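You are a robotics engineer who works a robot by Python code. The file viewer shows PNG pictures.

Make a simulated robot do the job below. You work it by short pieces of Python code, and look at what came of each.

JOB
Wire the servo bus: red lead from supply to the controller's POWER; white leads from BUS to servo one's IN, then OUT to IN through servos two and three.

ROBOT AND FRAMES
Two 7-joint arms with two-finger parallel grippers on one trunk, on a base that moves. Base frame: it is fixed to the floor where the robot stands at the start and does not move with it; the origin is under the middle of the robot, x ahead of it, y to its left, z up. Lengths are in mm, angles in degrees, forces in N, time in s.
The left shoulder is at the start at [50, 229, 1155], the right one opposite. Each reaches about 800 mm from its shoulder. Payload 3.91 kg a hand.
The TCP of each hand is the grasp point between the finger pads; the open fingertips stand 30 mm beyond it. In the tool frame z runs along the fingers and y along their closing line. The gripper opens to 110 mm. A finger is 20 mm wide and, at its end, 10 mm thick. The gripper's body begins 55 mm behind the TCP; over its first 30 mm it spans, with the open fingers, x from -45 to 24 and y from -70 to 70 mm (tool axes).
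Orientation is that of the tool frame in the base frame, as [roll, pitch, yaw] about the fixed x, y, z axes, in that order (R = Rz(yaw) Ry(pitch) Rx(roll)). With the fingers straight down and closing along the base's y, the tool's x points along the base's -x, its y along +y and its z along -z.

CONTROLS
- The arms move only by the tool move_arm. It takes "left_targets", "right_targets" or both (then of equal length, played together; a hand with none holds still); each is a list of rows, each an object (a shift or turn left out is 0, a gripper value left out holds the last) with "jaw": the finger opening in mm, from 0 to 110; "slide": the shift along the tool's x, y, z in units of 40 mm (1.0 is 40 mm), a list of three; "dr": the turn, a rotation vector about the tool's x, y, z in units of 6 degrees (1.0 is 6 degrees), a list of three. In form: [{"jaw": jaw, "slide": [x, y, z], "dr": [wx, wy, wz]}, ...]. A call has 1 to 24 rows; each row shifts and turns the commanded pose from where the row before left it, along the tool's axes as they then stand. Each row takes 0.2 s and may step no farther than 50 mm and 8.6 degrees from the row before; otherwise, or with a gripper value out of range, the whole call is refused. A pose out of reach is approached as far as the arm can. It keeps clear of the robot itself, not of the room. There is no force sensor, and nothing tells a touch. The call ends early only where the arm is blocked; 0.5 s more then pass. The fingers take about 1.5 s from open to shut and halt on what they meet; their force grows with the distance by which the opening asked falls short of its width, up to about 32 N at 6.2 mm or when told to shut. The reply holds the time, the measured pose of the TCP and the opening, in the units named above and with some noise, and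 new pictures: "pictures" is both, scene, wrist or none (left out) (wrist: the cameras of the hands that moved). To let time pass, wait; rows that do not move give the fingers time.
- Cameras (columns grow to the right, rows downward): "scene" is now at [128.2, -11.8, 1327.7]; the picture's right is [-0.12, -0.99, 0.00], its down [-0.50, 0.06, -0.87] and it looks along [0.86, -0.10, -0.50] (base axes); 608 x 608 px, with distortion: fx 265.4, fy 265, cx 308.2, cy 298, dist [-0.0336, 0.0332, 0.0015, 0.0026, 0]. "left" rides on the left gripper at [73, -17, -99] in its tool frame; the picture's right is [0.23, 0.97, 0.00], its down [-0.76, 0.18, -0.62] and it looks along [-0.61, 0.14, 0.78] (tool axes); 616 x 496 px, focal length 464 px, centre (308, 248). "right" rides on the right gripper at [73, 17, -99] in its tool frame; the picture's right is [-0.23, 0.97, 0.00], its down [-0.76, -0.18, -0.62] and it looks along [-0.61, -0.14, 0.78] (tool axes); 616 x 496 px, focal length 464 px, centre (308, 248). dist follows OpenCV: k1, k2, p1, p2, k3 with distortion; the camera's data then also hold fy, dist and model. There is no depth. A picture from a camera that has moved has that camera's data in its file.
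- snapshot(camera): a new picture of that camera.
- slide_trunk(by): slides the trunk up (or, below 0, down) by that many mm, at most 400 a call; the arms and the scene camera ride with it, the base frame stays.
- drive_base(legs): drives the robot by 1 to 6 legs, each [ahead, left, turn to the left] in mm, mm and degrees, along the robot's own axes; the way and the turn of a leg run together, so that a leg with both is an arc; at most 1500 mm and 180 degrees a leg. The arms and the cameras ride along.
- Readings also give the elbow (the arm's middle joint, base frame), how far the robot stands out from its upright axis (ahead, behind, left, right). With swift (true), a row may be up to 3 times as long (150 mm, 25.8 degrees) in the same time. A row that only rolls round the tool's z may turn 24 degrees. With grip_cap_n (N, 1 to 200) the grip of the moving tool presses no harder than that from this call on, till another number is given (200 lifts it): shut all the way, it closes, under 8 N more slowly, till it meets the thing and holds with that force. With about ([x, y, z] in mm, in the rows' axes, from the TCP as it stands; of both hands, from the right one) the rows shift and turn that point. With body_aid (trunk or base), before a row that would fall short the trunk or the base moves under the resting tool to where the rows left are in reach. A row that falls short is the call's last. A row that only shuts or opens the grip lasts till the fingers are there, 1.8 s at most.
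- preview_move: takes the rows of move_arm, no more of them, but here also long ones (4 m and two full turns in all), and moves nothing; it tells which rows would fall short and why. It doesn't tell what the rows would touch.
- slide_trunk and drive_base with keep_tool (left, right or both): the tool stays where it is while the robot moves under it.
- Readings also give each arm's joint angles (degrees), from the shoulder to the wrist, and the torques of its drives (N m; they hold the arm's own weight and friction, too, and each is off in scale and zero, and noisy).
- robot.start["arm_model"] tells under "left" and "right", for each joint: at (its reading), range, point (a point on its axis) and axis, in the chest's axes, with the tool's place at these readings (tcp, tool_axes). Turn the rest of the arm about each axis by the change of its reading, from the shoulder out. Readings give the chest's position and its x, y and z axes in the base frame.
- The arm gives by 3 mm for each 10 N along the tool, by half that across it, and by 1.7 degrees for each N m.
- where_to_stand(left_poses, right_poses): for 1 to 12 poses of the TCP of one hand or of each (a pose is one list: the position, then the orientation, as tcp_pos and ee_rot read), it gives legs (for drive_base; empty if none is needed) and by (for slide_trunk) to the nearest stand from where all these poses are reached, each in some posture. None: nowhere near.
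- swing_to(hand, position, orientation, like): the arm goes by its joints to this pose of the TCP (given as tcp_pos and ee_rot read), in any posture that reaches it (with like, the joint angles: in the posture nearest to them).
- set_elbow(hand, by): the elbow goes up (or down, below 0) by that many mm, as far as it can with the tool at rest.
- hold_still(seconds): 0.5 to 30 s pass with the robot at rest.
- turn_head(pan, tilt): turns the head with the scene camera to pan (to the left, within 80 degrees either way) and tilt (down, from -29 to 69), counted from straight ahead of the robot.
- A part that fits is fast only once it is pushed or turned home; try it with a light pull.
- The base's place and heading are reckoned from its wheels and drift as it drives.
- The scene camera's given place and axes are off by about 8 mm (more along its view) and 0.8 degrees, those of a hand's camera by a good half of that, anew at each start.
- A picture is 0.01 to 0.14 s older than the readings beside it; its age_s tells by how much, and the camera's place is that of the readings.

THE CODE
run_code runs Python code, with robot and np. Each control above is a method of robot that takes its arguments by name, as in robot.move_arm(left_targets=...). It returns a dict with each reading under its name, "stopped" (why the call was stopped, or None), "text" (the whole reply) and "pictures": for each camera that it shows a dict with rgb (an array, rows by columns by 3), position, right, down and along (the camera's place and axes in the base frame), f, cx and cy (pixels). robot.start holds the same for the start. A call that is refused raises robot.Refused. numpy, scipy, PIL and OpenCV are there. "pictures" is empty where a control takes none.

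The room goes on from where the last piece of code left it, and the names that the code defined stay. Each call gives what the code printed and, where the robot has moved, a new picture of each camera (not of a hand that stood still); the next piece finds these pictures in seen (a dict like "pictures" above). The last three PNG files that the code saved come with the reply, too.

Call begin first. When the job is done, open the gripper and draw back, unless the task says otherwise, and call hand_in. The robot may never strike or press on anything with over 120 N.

Request:
begin()

```text
The code runs in /workdir/runs/start0.
t: 0.0
left_tcp_pos: [348.3, 58.6, 1199.2]
left_ee_rot: [-180.0, 0.1, -180.0]
left_gripper_width: 109.9
left_joint angles: [113.4, 23.5, -72.3, 101.9, 118.4, -110.2, 87.0]
left_joint torques: [10.68, 0.04, 4.19, -2.61, -0.03, 0.16, -0.05]
left_elbow: [313.7, 334.1, 1277.8]
right_tcp_pos: [384.5, -313.6, 1153.2]
right_ee_rot: [180.0, 0.0, 179.9]
right_gripper_width: 110.0
right_joint angles: [-19.3, 126.4, 35.9, 107.2, -54.1, 90.2, -145.2]
right_joint torques: [6.46, 9.86, 5.71, -2.85, 0.01, 0.02, -0.07]
right_elbow: [128.6, -473.2, 1331.5]
trunk travel left (down, up): [-375.0, 128.0]
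robot x, y, heading: [4.5, 4.5, -0.1]
stands out: [432.0, 295.0, 398.0, 546.0]
chest position: [0.6, -0.4, 1155.7]
chest axes: [[1.0, 0.0, 0.0], [0.0, 1.0, 0.0], [0.0, 0.0, 1.0]]
head pan, tilt: [-6.8, 30.0]
at 0 s; pictures: scene, right, left
```

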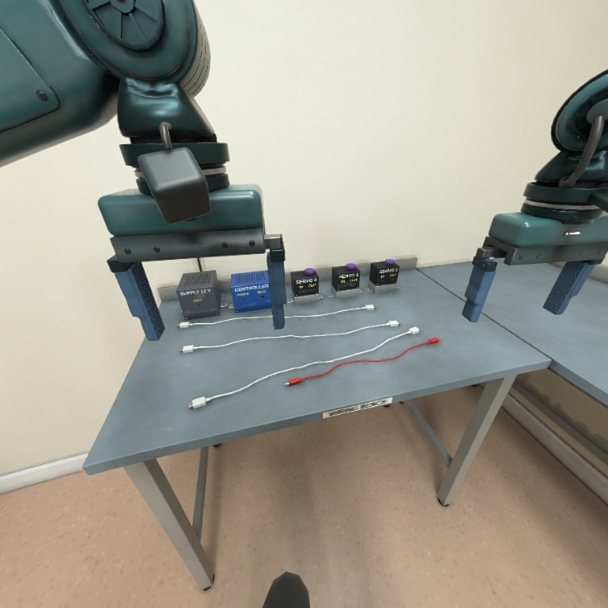

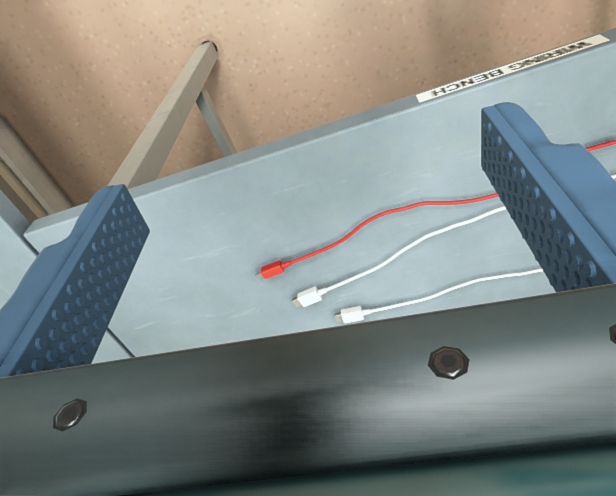

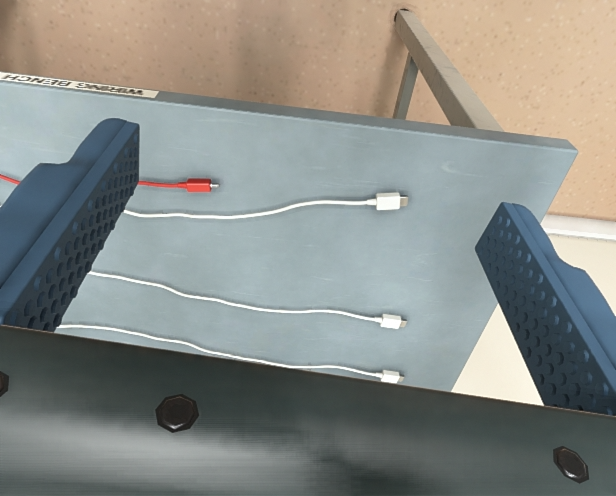

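```python
import json, cv2
from PIL import Image
for k,v in robot.start.items():
    if k not in('pictures','text'): print(k, v)
for c,p in robot.start['pictures'].items():
    print(c,{k:v for k,v in p.items() if k!='rgb'})
im=robot.start['pictures']['scene']['rgb']
Image.fromarray(im[240:440,150:460]).resize((1240,800),Image.BICUBIC).save('a.png')
```

```text
stopped None
t 0.0
left_tcp_pos [348.3, 58.6, 1199.2]
left_ee_rot [-180.0, 0.1, -180.0]
left_gripper_width 109.9
left_joint angles [113.4, 23.5, -72.3, 101.9, 118.4, -110.2, 87.0]
left_joint torques [10.68, 0.04, 4.19, -2.61, -0.03, 0.16, -0.05]
left_elbow [313.7, 334.1, 1277.8]
right_tcp_pos [384.5, -313.6, 1153.2]
right_ee_rot [180.0, 0.0, 179.9]
right_gripper_width 110.0
right_joint angles [-19.3, 126.4, 35.9, 107.2, -54.1, 90.2, -145.2]
right_joint torques [6.46, 9.86, 5.71, -2.85, 0.01, 0.02, -0.07]
right_elbow [128.6, -473.2, 1331.5]
trunk travel left (down, up) [-375.0, 128.0]
robot x, y, heading [4.5, 4.5, -0.1]
stands out [432.0, 295.0, 398.0, 546.0]
chest position [0.6, -0.4, 1155.7]
chest axes [[1.0, 0.0, 0.0], [0.0, 1.0, 0.0], [0.0, 0.0, 1.0]]
head pan, tilt [-6.8, 30.0]
arm_model {'left': {'at': [113.43, 23.55, -72.29, 101.87, 118.35, -110.21, 87.03], 'range': [[-66.0, 170.0], [-23.0, 147.0], [-147.0, 147.0], [2.0, 144.0], [-164.0, 164.0], [-115.0, 115.0], [-172.0, 172.0]], 'point': [[50.0, 164.6, 0.0], [50.0, 229.0, 0.0], [128.2, 266.2, 33.9], [315.3, 335.4, 121.6], [337.5, 249.7, 163.8], [347.8, 58.6, 234.4], [347.8, 58.5, 179.4]], 'axis': [[0.0, -1.0, 0.0], [-0.3977, 0.0, 0.9175], [-0.8411, -0.3995, -0.3646], [0.4904, -0.2789, -0.8257], [-0.0503, 0.9368, -0.3463], [-0.9986, -0.0535, 0.0002], [0.0001, 0.0009, 1.0]], 'slides': [False, False, False, False, False, False, False], 'tcp': [347.8, 58.4, 44.4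], 'tool_axes': [[-1.0, -0.0017, 0.0002], [-0.0017, 1.0, -0.0009], [-0.0001, -0.0009, -1.0]]}, 'right': {'at': [-19.31, 126.39, 35.86, 107.24, -54.09, 90.15, -145.15], 'range': [[-66.0, 170.0], [-23.0, 147.0], [-147.0, 147.0], [2.0, 144.0], [-164.0, 164.0], [-115.0, 115.0], [-172.0, 172.0]], 'point': [[50.0, -164.6, 0.0], [50.0, -229.0, 0.0], [68.2, -303.9, 52.1], [129.2, -471.6, 177.1], [217.3, -430.2, 189.1], [384.8, -313.8, 189.8], [384.9, -313.8, 134.8]], 'axis': [[0.0, -1.0, 0.0], [-0.9437, 0.0, 0.3307], [0.1962, -0.805, 0.5599], [-0.337, 0.4808, 0.8095], [0.8213, 0.5705, 0.0031], [-0.5705, 0.8213, -0.0008], [0.0008, -0.0004, -1.0]], 'slides': [False, False, False, False, False, False, False], 'tcp': [385.0, -313.8, -0.2], 'tool_axes': [[-1.0, 0.0011, -0.0008], [0.0011, 1.0, -0.0004], [0.0008, -0.0004, -1.0]]}}
scene {'position': array([ 128.2,  -11.8, 1327.7]), 'right': array([-0.1183, -0.993 ,  0.    ]), 'down': array([-0.4962,  0.0591, -0.8662]), 'along': array([ 0.8601, -0.1025, -0.4997]), 'f': 265.4, 'cx': 308.2, 'cy': 298.0, 'fy': 265.0, 'dist': array([-0.0336,  0.0332,  0.0015,  0.0026,  0.    ]), 'model': 'radial', 'age_s': 0.038}
right {'position': array([ 313.2, -295.7, 1253.1]), 'right': array([ 0.2293,  0.9734, -0.0014]), 'down': array([ 0.7608, -0.1783,  0.6239]), 'along': array([ 0.607 , -0.1441, -0.7815]), 'f': 463.7, 'cx': 308.0, 'cy': 248.0, 'age_s': 0.042}
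left {'position': array([ 273.5,   40.4, 1298.5]), 'right': array([-2.273e-01,  9.739e-01, -5.000e-04]), 'down': array([0.7625, 0.1783, 0.6219]), 'along': array([ 0.6057,  0.141 , -0.7831]), 'f': 463.7, 'cx': 308.0, 'cy': 248.0, 'age_s': 0.034}
at 0 s; pictures: a.png
```

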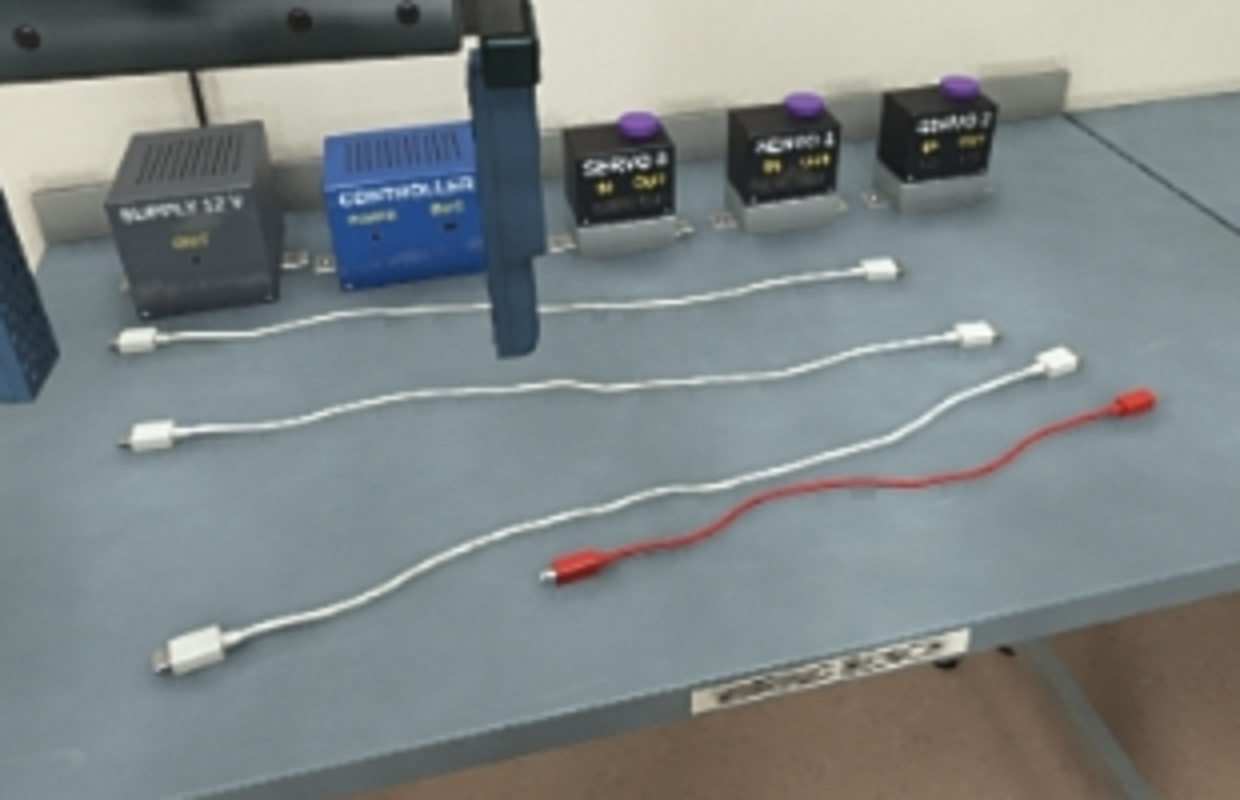

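```python
from scipy.spatial.transform import Rotation as Rot
np.set_printoptions(precision=1,suppress=True)
def ray(p,u,v):
    if 'dist' in p and p.get('dist') is not None:
        K=np.array([[p['f'],0,p['cx']],[0,p.get('fy',p['f']),p['cy']],[0,0,1.]])
        x,y=cv2.undistortPoints(np.array([[[u,v]]],float),K,np.array(p['dist'],float))[0,0]
    else:
        x,y=(u-p['cx'])/p['f'],(v-p['cy'])/p['f']
    d=np.array(p['along'])+x*np.array(p['right'])+y*np.array(p['down'])
    return np.array(p['position'],float),d/np.linalg.norm(d)
def proj(p,X):
    X=np.array(X,float)-np.array(p['position'])
    c=np.array([X@p['right'],X@p['down'],X@p['along']])
    if 'dist' in p and p.get('dist') is not None:
        K=np.array([[p['f'],0,p['cx']],[0,p.get('fy',p['f']),p['cy']],[0,0,1.]])
        return cv2.projectPoints(c.reshape(1,3),np.zeros(3),np.zeros(3),K,np.array(p['dist'],float))[0].ravel()
    return np.array([p['cx']+p['f']*c[0]/c[2],p['cy']+p['f']*c[1]/c[2]])
def tri(obs):
    A=np.zeros((3,3));b=np.zeros(3);rs=[]
    for p,u,v in obs:
        o,d=ray(p,u,v);M=np.eye(3)-np.outer(d,d);A+=M;b+=M@o;rs.append((o,M))
    X=np.linalg.solve(A,b)
    return X,[round(float(np.linalg.norm(M@(X-o))),1) for o,M in rs]
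def onz(p,u,v,z):
    o,d=ray(p,u,v);return o+d*(z-o[2])/d[2]
S0=robot.start['pictures']
s,l,r=S0['scene'],S0['left'],S0['right']
print('red L',tri([(s,294,382),(l,199,185)]))
print('w1 L',tri([(s,198,402.5),(l,388,201)]))
print('w2 L',tri([(s,188,349),(l,391,321)]))
print('w3 L',tri([(s,184.5,325),(l,390,377)]))
print('red R',tri([(s,434,340.5),(r,272,270)]))
print('w1 R',tri([(s,414,330),(r,309,297)]))
print('w2 R',tri([(s,394,323.5),(r,351,315)]))
print('corner FL',tri([(s,83,466),(l,577,152)]))
print('corner FR',tri([(s,551,360),(r,26,233)]))
```

```text
red L (array([569.6, -24.8, 841.2]), [6.5, 6.5])
w1 L (array([537.4, 189.6, 843. ]), [7.2, 7.2])
w2 L (array([747.2, 270.3, 823.8]), [7.3, 7.3])
w3 L (array([911.6, 331. , 796.4]), [7.0, 7.0])
red R (array([ 630.1, -408. ,  879.2]), [5.0, 5.0])
w1 R (array([ 684.4, -379.6,  874.6]), [5.7, 5.7])
w2 R (array([ 728.2, -338.8,  870.3]), [4.6, 4.6])
corner FL (array([427.1, 356.6, 850. ]), [10.3, 10.3])
corner FR (array([ 505.9, -607. ,  909.4]), [3.4, 3.4])
at 0 s; pictures: none, as the robot has not moved
```

```python
r1=robot.turn_head(pan=0,tilt=65)
print(r1['text'])
Image.fromarray(r1['pictures']['scene']['rgb']).resize((1216,1216),Image.BICUBIC).save('a.png')
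P_down=r1['pictures']['scene']
```

```text
t: 1.4
left_tcp_pos: [348.3, 58.6, 1199.2]
left_ee_rot: [-180.0, 0.1, -180.0]
left_gripper_width: 109.9
left_joint angles: [113.4, 23.5, -72.3, 101.9, 118.4, -110.2, 87.0]
left_joint torques: [10.71, -0.08, 4.27, -2.69, -0.02, 0.13, -0.04]
left_elbow: [313.7, 334.1, 1277.8]
right_tcp_pos: [384.5, -313.7, 1153.2]
right_ee_rot: [180.0, 0.0, 179.9]
right_gripper_width: 110.0
right_joint angles: [-19.3, 126.4, 35.9, 107.2, -54.1, 90.2, -145.2]
right_joint torques: [6.62, 9.74, 5.61, -2.61, 0.0, 0.02, -0.06]
right_elbow: [128.6, -473.2, 1331.5]
trunk travel left (down, up): [-375.0, 128.0]
robot x, y, heading: [4.5, 4.5, -0.1]
stands out: [432.0, 295.0, 398.0, 546.0]
chest position: [0.6, -0.4, 1155.7]
chest axes: [[1.0, 0.0, 0.0], [0.0, 1.0, 0.0], [0.0, 0.0, 1.0]]
head pan, tilt: [-0.1, 65.0]
at 1 s; pictures: scene, a.png
```

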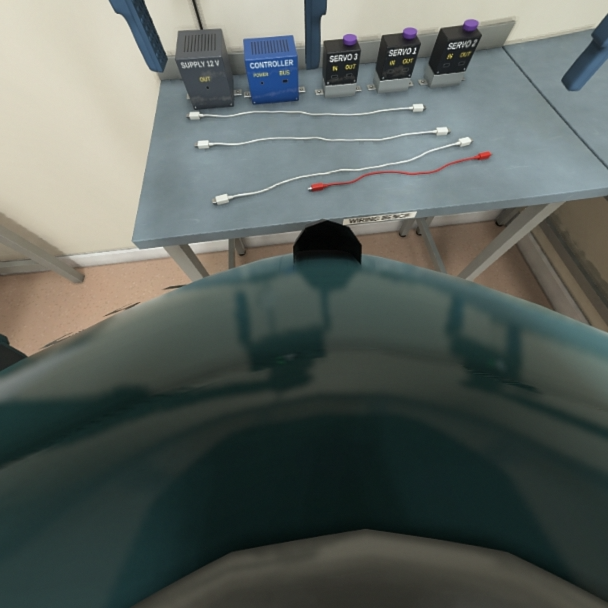

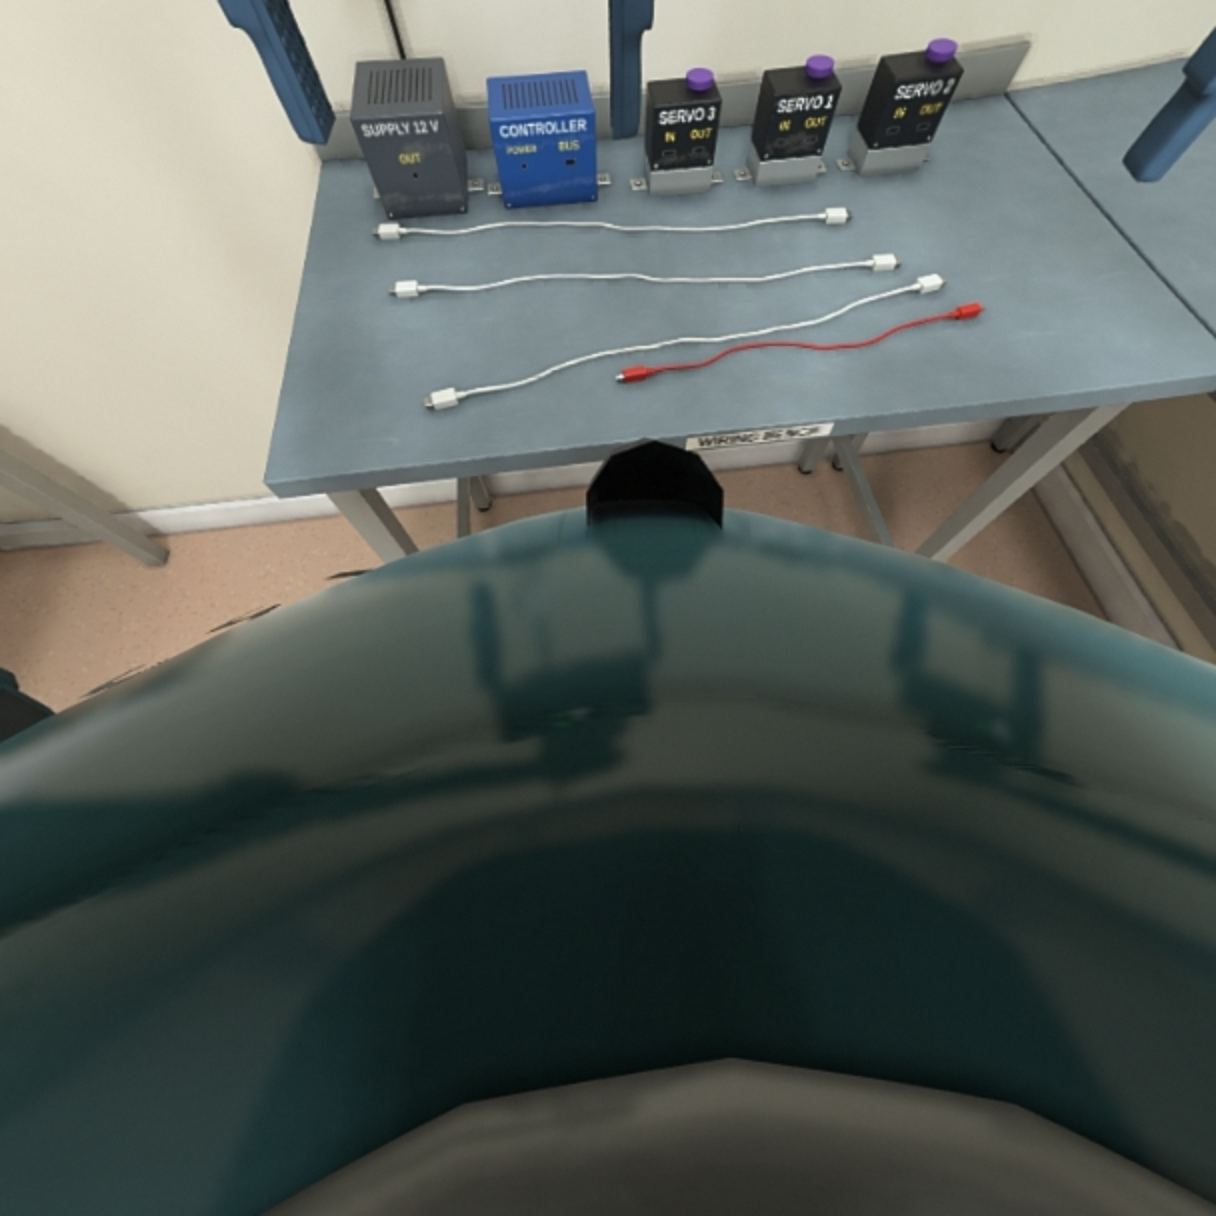

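```python
for z in (840,860,880):
    print('z',z)
    for n,(u,v) in dict(FL=(265,483),BL=(322,160),BR=(1003,96),supFL=(388,218),supFR=(468,213),conFL=(506,207),conFR=(597,202),s3=(680,192),s1=(785,182),s2=(893,172),w3L=(388,231),w3R=(837,215),w2L=(405,289),w2R=(884,262),w1L=(443,398),w1R=(930,283),rL=(636,374),rR=(968,311)).items():
        print(n,onz(P_down,u/2,v/2,z)[:2],end='; ')
    print()
print('FL',onz(s,83,466,860),'FR',onz(s,551,360,860))

ST={}
def upd(res):
    for k,v in res.items():
        if k not in ('pictures','text'): ST[k]=v
    return res
upd(r1)
def pose(h):
    return np.array(ST[h+'_tcp_pos'],float), Rot.from_euler('xyz',ST[h+'_ee_rot'],degrees=True).as_matrix()
def Rdown(yaw=0,tilt=0,roll=0):
    # yaw: heading of the hand's "forward" (-x tool); tilt>0: fingers lean forward
    R0=np.array([[-1,0,0],[0,1,0],[0,0,-1.]])
    return Rot.from_euler('z',yaw,degrees=True).as_matrix()@Rot.from_euler('x',roll,degrees=True).as_matrix()@Rot.from_euler('y',-tilt,degrees=True).as_matrix()@R0
def rows_between(p0,R0,p1,R1,step=30,astep=6,jaw=None,nmin=1):
    rv=Rot.from_matrix(R0.T@R1).as_rotvec()
    n=max(nmin,int(np.ceil(np.linalg.norm(p1-p0)/step)),int(np.ceil(np.degrees(np.linalg.norm(rv))/astep)))
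    rows=[];R=R0
    for i in range(n):
        d=R.T@((p1-p0)/n)
        row={'slide':list(map(float,d/40)),'dr':list(map(float,np.degrees(rv)/n/6))}
        if jaw is not None: row['jaw']=float(jaw)
        rows.append(row)
        R=R@Rot.from_rotvec(rv/n).as_matrix()
    return rows
print(Rdown(0,30))
def eul(R): return Rot.from_matrix(R).as_euler('xyz',degrees=True)
for h,y in (('left',150),('right',-250)):
    p0,R0=pose(h)
    pv=robot.preview_move(**{h+'_targets':rows_between(p0,R0,np.array([700,y,1030.]),Rdown(0,10))})
    print(pv['text'])
```

```text
z 840
FL [425.5 358.8]; BL [1013.8  437.9]; BR [1165.9 -605. ]; supFL [875.3 316. ]; supFR [886.8 206.8]; conFL [900.6 155.1]; conFR [911.7  27.6]; s3 [935.  -90.4]; s1 [ 957.7 -242.6]; s2 [ 977.9 -400.5]; w3L [846.1 310.7]; w3R [ 877.8 -303.4]; w2L [726.3 267.1]; w2R [ 775.9 -346.3]; w1L [540.4 192.2]; w1R [ 733.7 -394.7]; rL [575.6 -22.5]; rR [ 681.  -427.4]; 
z 860
FL [410.3 342.3]; BL [971.6 417.8]; BR [1116.7 -577.2]; supFL [839.4 301.5]; supFR [850.4 197.3]; conFL [863.6 147.9]; conFR [874.2  26.3]; s3 [896.4 -86.3]; s1 [ 918.1 -231.5]; s2 [ 937.4 -382.1]; w3L [811.6 296.4]; w3R [ 841.9 -289.5]; w2L [697.3 254.8]; w2R [ 744.6 -330.4]; w1L [519.9 183.4]; w1R [ 704.3 -376.6]; rL [553.6 -21.5]; rR [ 654.1 -407.8]; 
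z 880
FL [395.1 325.9]; BL [929.4 397.7]; BR [1067.6 -549.5]; supFL [803.6 287. ]; supFR [814.1 187.8]; conFL [826.6 140.8]; conFR [836.7  25.1]; s3 [857.8 -82.1]; s1 [ 878.5 -220.3]; s2 [ 896.9 -363.7]; w3L [777.1 282.2]; w3R [ 805.9 -275.6]; w2L [668.3 242.5]; w2R [ 713.4 -314.5]; w1L [499.5 174.5]; w1R [ 675.  -358.5]; rL [531.5 -20.4]; rR [ 627.2 -388.2]; 
FL [417.5 336.3 860. ] FR [ 553.3 -674.7  860. ]
[[-0.9  0.   0.5]
 [ 0.   1.   0. ]
 [-0.5  0.  -0.9]]
left hand would fall short: row 14 (row 14: the arm is stretched; short by 18.0 mm and 0.0 degrees; no clear posture reaches the last pose from here; it does with the base 100.0 mm ahead and 0.0 to the left; it does with the tool turned by [0.0, -30.0, 0.0] degrees about the base axes; with body_aid the robot looks for a place from which the rows are in reach)
right hand would fall short: row 9, 10, 11, 12 (row 9: joint 1, 2 at its end (1 is at the shoulder); short by 22.0 mm and 0.0 degrees; no clear posture reaches the last pose from here; it does with the base 100.0 mm ahead and 0.0 to the left; it does with the tool turned by [21.0, -21.0, 4.0] degrees about the base axes; with body_aid the robot looks for a place from which the rows are in reach)
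at 1 s; pictures: scene
```

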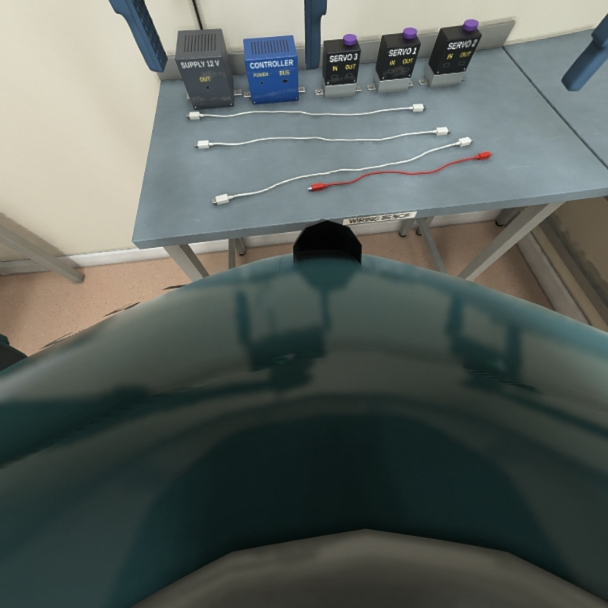

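```python
def mv(h,p=None,R=None,jaw=None,step=30,astep=6,pics=None,nmin=1,extra=0,**kw):
    p0,R0=pose(h)
    p=p0 if p is None else np.array(p,float); R=R0 if R is None else R
    rows=rows_between(p0,R0,p,R,step,astep,jaw,nmin)+[{'slide':[0,0,0],'dr':[0,0,0]}]*extra
    res=None
    while rows:
        ch,rows=rows[:24],rows[24:]
        a={h+'_targets':ch}; a.update(kw)
        if pics and not rows: a['pictures']=pics
        res=upd(robot.move_arm(**a))
        if res['stopped']: print('STOPPED',res['stopped']); break
    p1,R1=pose(h)
    print(h,'at',p1,'err',p1-p,'aerr %.2f'%np.degrees(Rot.from_matrix(R.T@R1).magnitude()),'w',ST[h+'_gripper_width'],'q',ST[h+'_joint angles'])
    return res
def snap(c):
    res=robot.snapshot(camera=c); upd(res); p=dict(res['pictures'][c])
    if c!='scene': p['tcp'],p['R']=pose(c)
    return p
res=upd(robot.move_arm(left_targets=[{'dr':[0,0,3]}]*10,pictures='wrist'))
print(res['text'])
pb=snap('left'); print({k:v for k,v in pb.items() if k!='rgb'})
```

```text
t: 3.9
left_tcp_pos: [348.1, 58.1, 1198.8]
left_ee_rot: [-179.9, 0.2, 0.0]
left_gripper_width: 109.9
left_joint angles: [119.8, 24.8, -79.9, 101.7, 122.3, -105.1, -96.3]
left_joint torques: [10.64, -0.04, 4.11, -2.83, -0.06, 0.18, -0.02]
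left_elbow: [300.2, 342.4, 1302.5]
right_tcp_pos: [384.6, -313.6, 1153.2]
right_ee_rot: [180.0, 0.0, 179.9]
right_gripper_width: 110.0
right_joint angles: [-19.3, 126.4, 35.9, 107.1, -54.0, 90.3, -145.2]
right_joint torques: [6.74, 10.4, 5.65, -2.82, 0.02, 0.02, -0.07]
right_elbow: [130.9, -473.2, 1331.7]
left joints allow a turn about the tool's z of: [80.0, -300.0]
trunk travel left (down, up): [-375.0, 128.0]
robot x, y, heading: [4.5, 4.5, -0.1]
stands out: [448.0, 295.0, 400.0, 546.0]
chest position: [0.3, 0.3, 1153.6]
chest axes: [[1.0, 0.0, -0.0001], [0.0, 1.0, 0.0], [0.0001, 0.0, 1.0]]
head pan, tilt: [0.0, 65.0]
{'position': array([ 420.3,   73.5, 1297.7]), 'right': array([ 0.2, -1. , -0. ]), 'down': array([-0.8, -0.2,  0.6]), 'along': array([-0.6, -0.1, -0.8]), 'f': 463.7, 'cx': 308.0, 'cy': 248.0, 'age_s': 0.022, 'tcp': array([ 348.1,   58.1, 1198.8]), 'R': array([[ 1., -0., -0.],
       [ 0., -1.,  0.],
       [-0., -0., -1.]])}
at 4 s; pictures: scene, left
```

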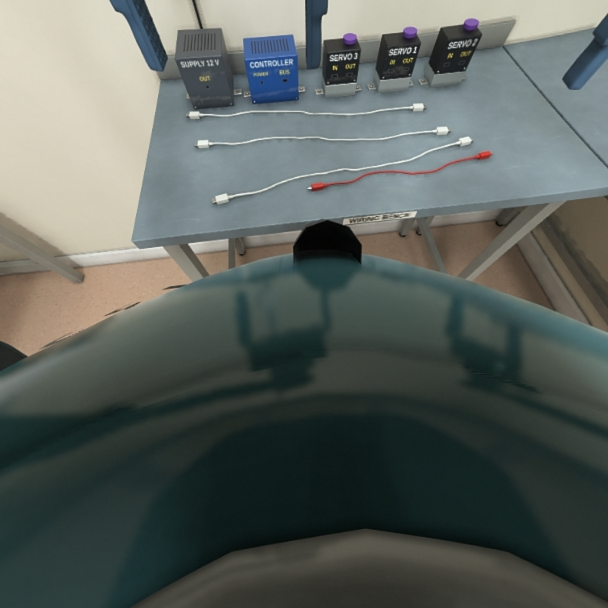

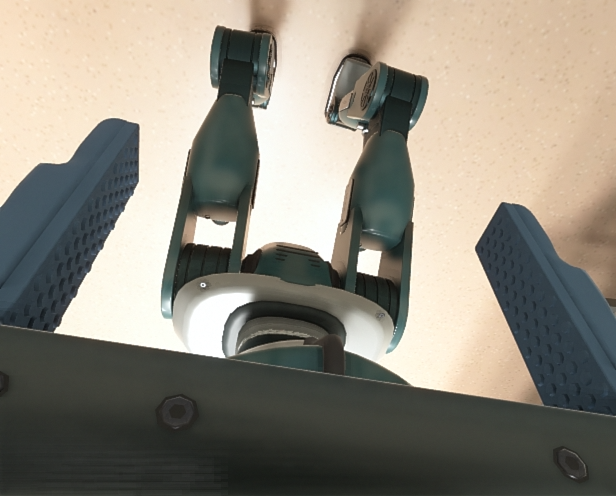

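```python
p0,R0=pose('left')
mv('left',p0+[0,110,-60])
pb2=snap('left')
for z in (700,800,900,1000):
    print(z,onz(pb,290,243,z),onz(pb,288,275,z),onz(pb,300,343,z),onz(pb,332,336,z))
Image.fromarray(np.hstack([pb['rgb'],pb2['rgb']])).save('a.png')
```

```text
left at [ 347.6  166.8 1141.1] err [-0.5 -1.3  2.3] aerr 0.44 w 109.9 q [113.6, 46.8, -82.0, 117.4, 116.7, -104.1, -104.7]
700 [-40.9  -1.5 700. ] [-110.4  -12.4  700. ] [-281.1  -71.5  700. ] [-246.5 -127.4  700. ]
800 [ 36.3  11.  800. ] [-21.6   2.  800. ] [-163.8  -47.2  800. ] [-134.9  -93.8  800. ]
900 [113.4  23.6 900. ] [ 67.2  16.3 900. ] [-46.4 -23.  900. ] [-23.4 -60.2 900. ]
1000 [ 190.6   36.1 1000. ] [ 156.    30.7 1000. ] [  70.9    1.3 1000. ] [  88.2  -26.6 1000. ]
at 5 s; pictures: scene, left, a.png
```

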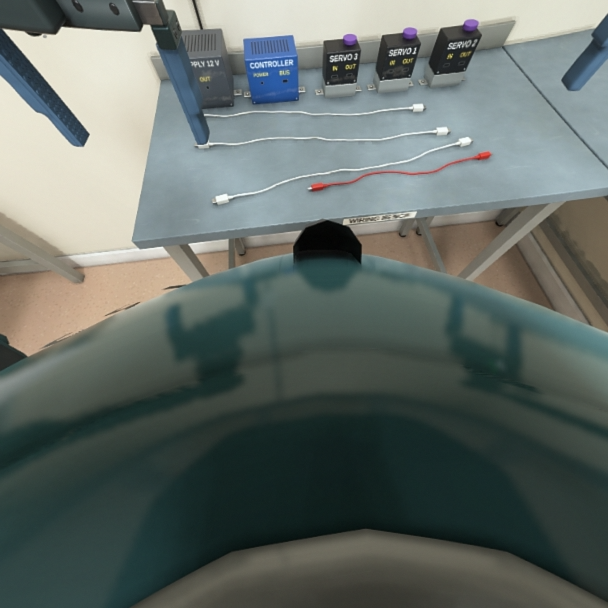

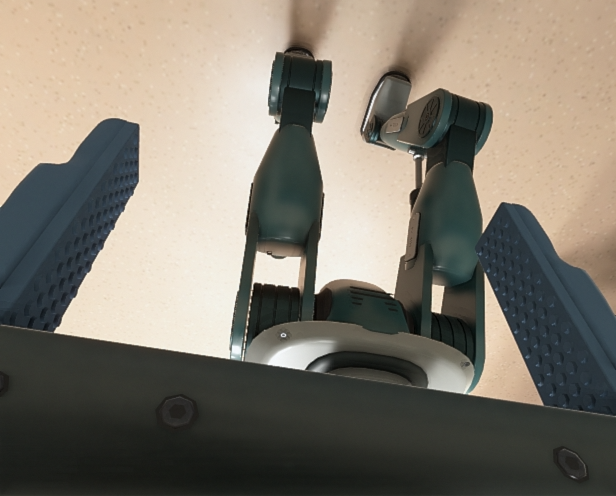

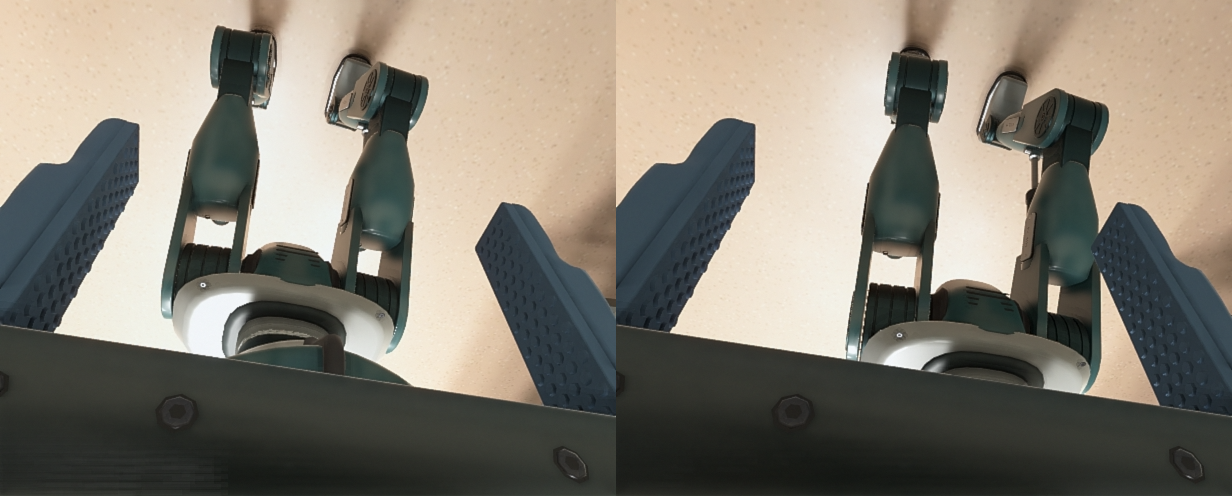

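```python
print('screw',tri([(pb,203,285),(pb2,283,335)]))
print('pelvis',tri([(pb,288,250),(pb2,358,289)]))
print('knee',tri([(pb,238,60),(pb2,298,88)]))
res=upd(robot.move_arm(left_targets=[{'dr':[0,0,-3]}]*10,pictures='none'))
print(res['text'])
```

```text
screw (array([ -3.2, 113.7, 869.2]), [1.3, 1.3])
pelvis (array([-16.5,   5.2, 750.7]), [0.7, 0.7])
knee (array([157.8, 137.3, 488.1]), [1.4, 1.4])
t: 7.8
left_tcp_pos: [347.5, 168.1, 1139.7]
left_ee_rot: [180.0, 0.0, -179.7]
left_gripper_width: 109.9
left_joint angles: [135.5, 45.7, -107.7, 117.4, 124.6, -90.8, 67.3]
left_joint torques: [8.77, -1.76, 3.94, -4.11, -0.01, 0.04, -0.1]
left_elbow: [217.3, 437.6, 1312.9]
right_tcp_pos: [384.5, -313.7, 1153.2]
right_ee_rot: [180.0, 0.1, 179.9]
right_gripper_width: 110.0
right_joint angles: [-19.3, 126.4, 35.9, 107.2, -54.0, 90.2, -145.2]
right_joint torques: [6.46, 9.06, 5.65, -2.81, 0.01, 0.02, -0.04]
right_elbow: [128.6, -470.6, 1334.1]
left joints allow a turn about the tool's z of: [250.0, -120.0]
trunk travel left (down, up): [-375.0, 128.0]
robot x, y, heading: [4.5, 4.5, -0.1]
stands out: [432.0, 295.0, 503.0, 546.0]
chest position: [-1.2, -0.9, 1155.4]
chest axes: [[1.0, 0.0, 0.0], [0.0, 1.0, 0.0001], [0.0, -0.0001, 1.0]]
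head pan, tilt: [-0.1, 65.0]
at 8 s; pictures: scene, left
```

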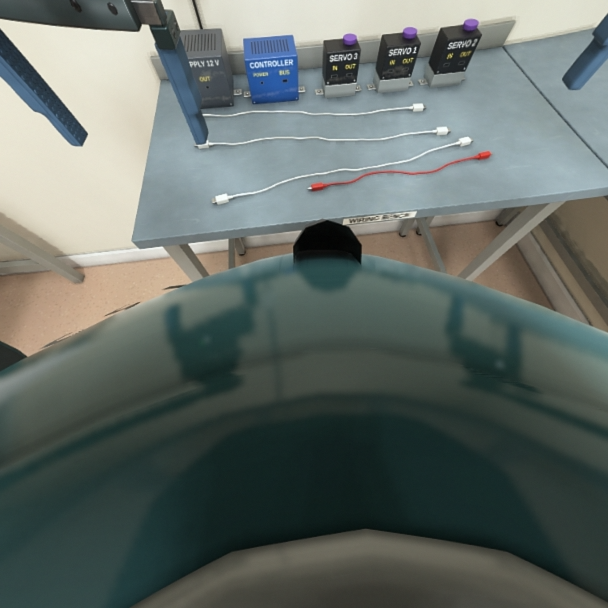

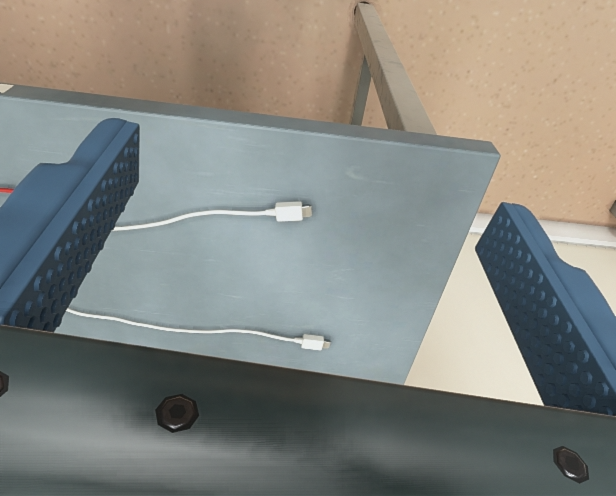

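```python
l2=snap('left')
print(tri([(l,388,201),(l2,289,211)]),tri([(l,577,152),(l2,500,156)]),tri([(l,391,321),(l2,313,342)]))
a=onz(l2,500,156,860);b=onz(l2,10,97,860);c=onz(l2,405,383,860)
print(a,b,c,np.degrees(np.arctan2(*(a-b)[[1,0]]))-90,np.degrees(np.arctan2(*(c-a)[[1,0]])))
robot.turn_head(pan=0,tilt=45)
res=upd(robot.drive_base(legs=[[0,0,7.7],[0,-190,0],[240,0,0]]))
print(res['text'])
```

```text
(array([528.5, 192. , 858.4]), [0.5, 0.5]) (array([431.2, 373.8, 844.4]), [0.4, 0.4]) (array([715.4, 262. , 857.5]), [0.9, 0.9])
[425.4 365.1 860. ] [470.1 -56.9 860. ] [767.8 404.3 860. ] 6.048440196576294 6.5343867215037665
t: 13.5
left_tcp_pos: [581.2, 62.3, 1139.0]
left_ee_rot: [-180.0, 0.1, -172.5]
left_gripper_width: 109.9
left_joint angles: [135.4, 45.7, -107.6, 117.5, 124.5, -90.8, 67.0]
left_joint torques: [8.71, -1.91, 4.02, -3.87, -0.04, 0.12, -0.06]
left_elbow: [414.4, 311.4, 1313.3]
right_tcp_pos: [680.4, -409.6, 1155.0]
right_ee_rot: [180.0, 0.0, -172.6]
right_gripper_width: 110.0
right_joint angles: [-19.3, 126.4, 35.9, 107.2, -54.0, 90.2, -145.2]
right_joint torques: [6.56, 9.36, 5.85, -2.89, 0.01, 0.0, -0.08]
right_elbow: [446.7, -596.4, 1329.9]
trunk travel left (down, up): [-374.0, 129.0]
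robot x, y, heading: [256.2, -147.5, 7.3]
stands out: [433.0, 295.0, 503.0, 546.0]
chest position: [258.7, -149.6, 1155.0]
chest axes: [[0.9915, 0.1303, -0.0005], [-0.1303, 0.9915, 0.0], [0.0005, 0.0, 1.0]]
head pan, tilt: [0.0, 44.9]
at 13 s; pictures: scene, right, left
```

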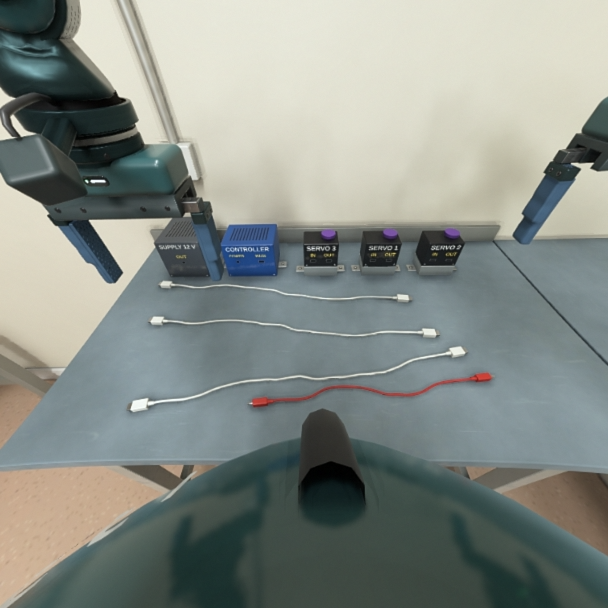

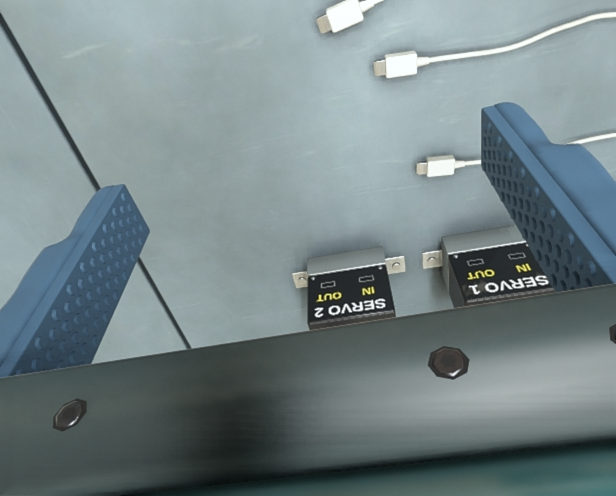

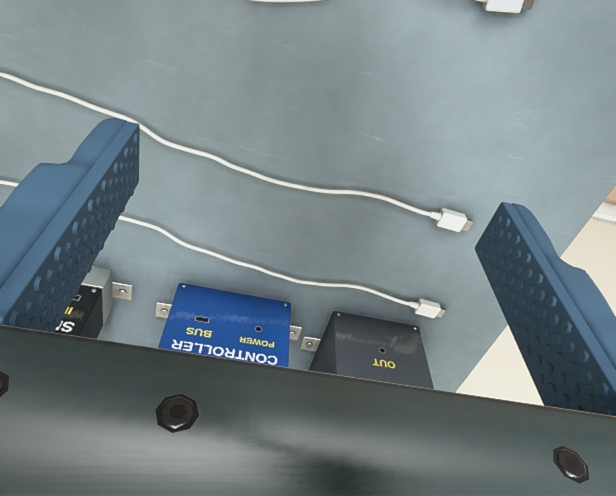

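```python
R1=snap('right');L1=snap('left');SC=snap('scene')
for n,(u,v) in dict(s2L=(383,249),s2R=(308,258),s1R=(441,236)).items(): print(n,onz(R1,u,v,848))
for n,(u,v) in dict(conR=(178,283),conL=(291,302),supR=(332,311),supL=(421,325)).items(): print(n,onz(L1,u,v,848))
H=7.0
for h,p in (('left',[780,190,960]),('right',[850,-330,960])):
    p0,R0=pose(h)
    pv=robot.preview_move(**{h+'_targets':rows_between(p0,R0,np.array(p,float),Rdown(H,30))})
    print(pv['text'])
```

```text
s2L [ 936.1 -350.2  848. ]
s2R [ 940.9 -434.9  848. ]
s1R [ 924.  -287.1  848. ]
conR [902.2  22.8 848. ]
conL [885.7 154.8 848. ]
supR [882.8 206.4 848. ]
supL [867.  319.9 848. ]
every row is in reach
every row is in reach
at 13 s; pictures: scene
```

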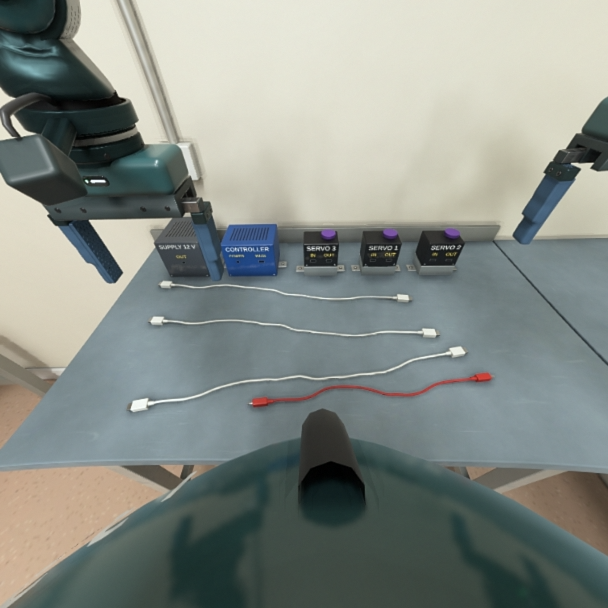

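```python
def up(p,box=None,k=3,rot=True):
    im=p['rgb']
    if box is not None:
        u0,v0,u1,v1=[int(round(b)) for b in box]; u0=max(u0,0);v0=max(v0,0); im=im[v0:v1,u0:u1]
    im=cv2.resize(im,None,fx=k,fy=k,interpolation=cv2.INTER_CUBIC)
    return im[::-1,::-1] if rot else im
def save(im,n='a.png'): Image.fromarray(np.ascontiguousarray(im)).save(n)
mv('left',[780,170,960],Rdown(H,30))
mv('right',[850,-320,960],Rdown(H,30))
L2=snap('left');R2=snap('right')
save(up(L2,k=2),'a.png');save(up(R2,k=2),'b.png')
```

```text
left at [780.8 171.  959.8] err [ 0.8  1.  -0.2] aerr 0.61 w 109.9 q [110.6, 47.9, -122.8, 101.7, 73.2, -53.1, 60.4]
right at [ 850.7 -320.6  958. ] err [ 0.7 -0.6 -2. ] aerr 0.41 w 110.0 q [-56.7, 143.0, 35.9, 100.4, -98.9, 38.6, -113.6]
at 19 s; pictures: scene, right, left, a.png, b.png
```

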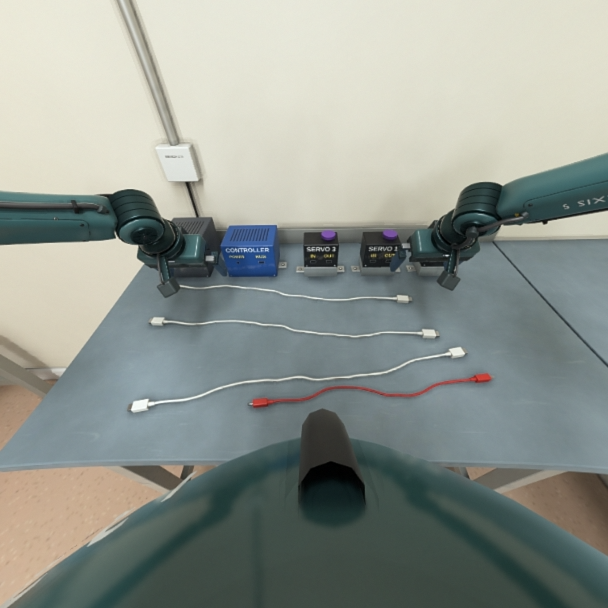

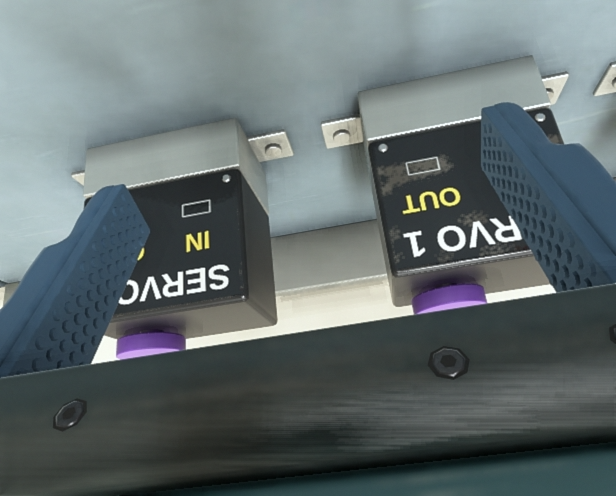

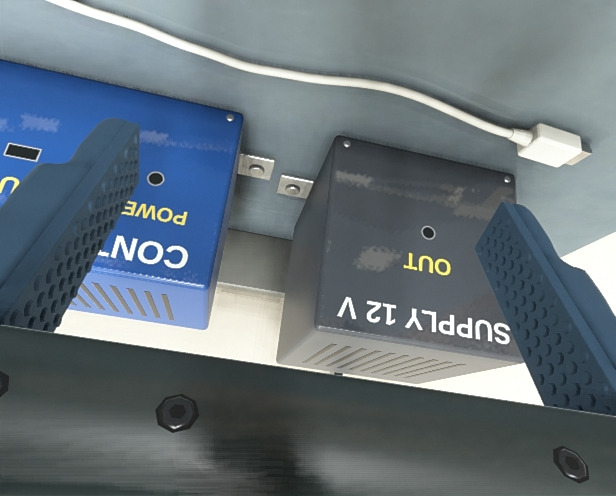

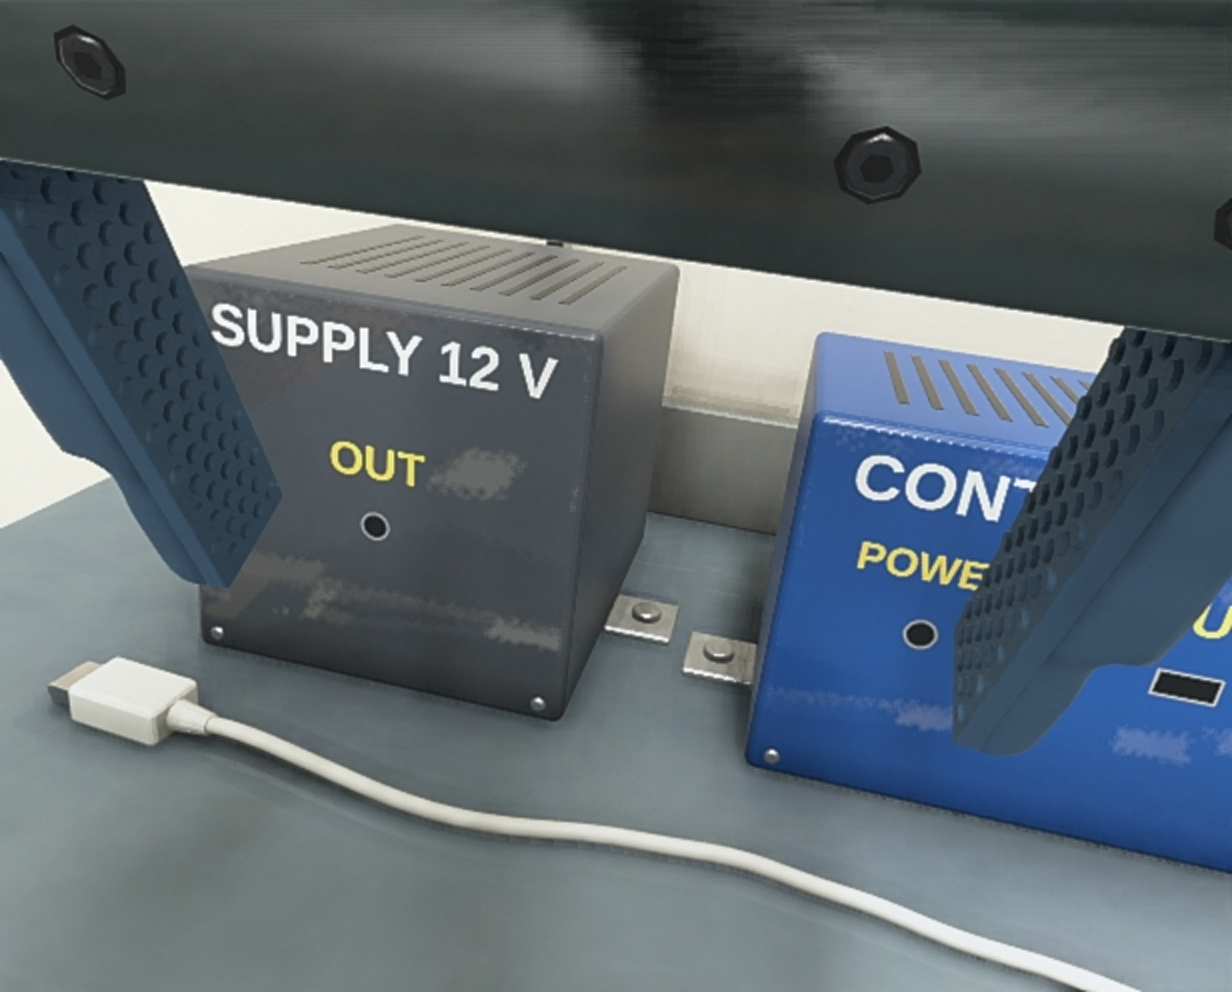

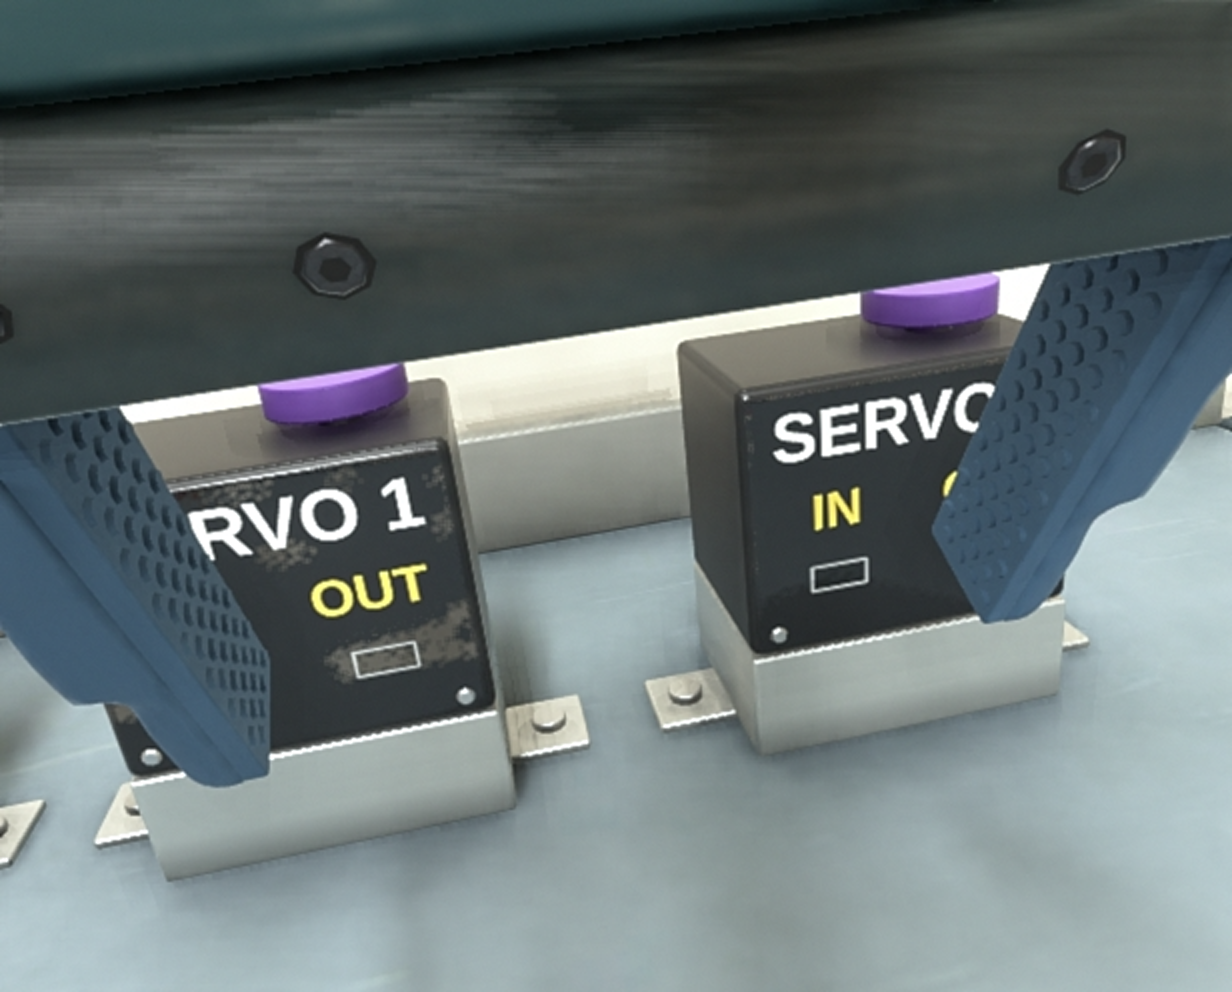

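```python
import time
AM=robot.start['arm_model']
def fk(h,q,full=False):
    m=AM[h];R=np.eye(3);t=np.zeros(3);pts=[]
    for i in range(7):
        a=np.array(m['axis'][i]);a=a/np.linalg.norm(a);p=np.array(m['point'][i])
        pts.append(R@p+t)
        Ri=Rot.from_rotvec(a*np.radians(q[i]-m['at'][i])).as_matrix()
        t=R@(p-Ri@p)+t;R=R@Ri
    C=np.array(ST['chest axes']).T;c=np.array(ST['chest position'])
    P=C@(R@np.array(m['tcp'])+t)+c;RR=C@R@np.array(m['tool_axes']).T
    if full: return P,RR,[C@x+c for x in pts]
    return P,RR
for h in ('left','right'):
    P,RR=fk(h,ST[h+'_joint angles']);p,R=pose(h)
    print(h,P-p,np.degrees(Rot.from_matrix(R.T@RR).as_rotvec()),ST[h+'_elbow'])
# reading noise
a=[];
for i in range(6):
    x=snap('left');a.append(np.r_[x['position'],np.array(x['along'])*1000,x['tcp']])
print(np.array(a))
```

```text
left [-1.1 -1.4  0.1] [-0.1  0.  -0.1] [454.2, 328.7, 1222.9]
right [-2.5  0.   0.2] [ 0.  -0.1 -0. ] [582.7, -517.9, 1284.8]
[[ 669.1  138.7 1010.8  891.7  248.1 -378.5  779.2  170.1  960.8]
 [ 669.1  138.7 1010.8  891.7  248.1 -378.5  779.2  170.1  960.8]
 [ 669.1  138.7 1010.8  891.7  248.1 -378.5  779.2  170.1  960.8]
 [ 669.1  138.7 1010.8  891.7  248.1 -378.5  779.2  170.1  960.8]
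 [ 669.1  138.7 1010.8  891.7  248.1 -378.5  779.2  170.1  960.8]
 [ 669.1  138.7 1010.8  891.7  248.1 -378.5  779.2  170.1  960.8]]
at 19 s; pictures: none, as the robot has not moved
```

```python
from scipy.optimize import least_squares
def ik_all(h,P,R,n=25,seed=0):
    rng=np.random.default_rng(seed);rg=np.array(AM[h]['range']);out=[]
    mid=rg.mean(1);half=(rg[:,1]-rg[:,0])/2
    def f(q):
        p,r=fk(h,q)
        return np.r_[p-P,200*Rot.from_matrix(R.T@r).as_rotvec(),2*((q-mid)/half)**3]
    for i in range(n):
        q0=rng.uniform(rg[:,0],rg[:,1])
        so=least_squares(f,q0,bounds=(rg[:,0],rg[:,1]),max_nfev=60)
        if np.linalg.norm(so.fun[:6])<1.5:
            q=so.x
            if all(np.abs(q-o).max()>15 for o in out): out.append(q)
    return out
def showik(h,P,R,n=10):
    rg=np.array(AM[h]['range'])
    print(h,P)
    for q in ik_all(h,np.array(P,float),R,n):
        print('   ',np.round(q),'margin',np.round(np.minimum(q-rg[:,0],rg[:,1]-q).min()),'elbow',np.round(fk(h,q,True)[2][3]))
t0=time.time()
showik('left',[830,255,920],Rdown(7,25))
showik('left',[865,50,920],Rdown(7,25))
showik('right',[900,-410,920],Rdown(7,25))
showik('right',[870,-65,920],Rdown(7,25))
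showik('left',[570,-20,880],Rdown(100,20))
showik('right',[670,-410,880],Rdown(-75,20))
print(time.time()-t0)
```

```text
left [830, 255, 920]
    [105. -19. 128.  76. -89. -48. -61.] margin 4.0 elbow [ 577.   36. 1220.]
    [  85.   49.  -95.   76. -104.   60. -148.] margin 24.0 elbow [ 465.  329. 1137.]
    [ 56.  40. -44.  76.  50. -80.  21.] margin 35.0 elbow [ 461.  300. 1031.]
left [865, 50, 920]
    [ 86.  23. -95.  73.  68. -67.  55.] margin 46.0 elbow [ 552.  225. 1132.]
    [  89.   23. -100.   73. -109.   64. -124.] margin 46.0 elbow [ 553.  224. 1145.]
    [ 66.  20. -62.  73.  45. -83.  44.] margin 32.0 elbow [ 539.  206. 1044.]
right [900, -410, 920]
    [107. -18. 129.  81. -88. -48. -66.] margin 5.0 elbow [ 613. -251. 1230.]
    [  85.   53.  -94.   81. -105.   60. -147.] margin 25.0 elbow [ 568. -577. 1136.]
    [ 50.  41. -36.  81.  48. -84.  20.] margin 31.0 elbow [ 556. -540. 1015.]
right [870, -65, 920]
    [ 81.   5. -87.  61.  59. -75.  60.] margin 28.0 elbow [ 641. -335. 1108.]
    [  88.    4. -100.   61. -109.   68. -116.] margin 27.0 elbow [ 644. -333. 1143.]
left [570, -20, 880]
    [  97.   16. -116.  115.  -90.   85.   10.] margin 29.0 elbow [ 567.  189. 1183.]
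    [  96.   16. -115.  115.   89.  -87. -170.] margin 2.0 elbow [ 567.  192. 1178.]
right [670, -410, 880]
    [  17.  -20.   17.  122.  132.  115. -139.] margin 0.0 elbow [ 427. -255.  883.]
    [  86.   62. -106.  122. -113.   91.  -34.] margin 22.0 elbow [ 533. -611. 1140.]
    [-60. 134.  31. 122.  79. -66. 153.] margin 6.0 elbow [ 564. -557. 1255.]
2.7966976165771484
at 19 s; pictures: none, as the robot has not moved
```

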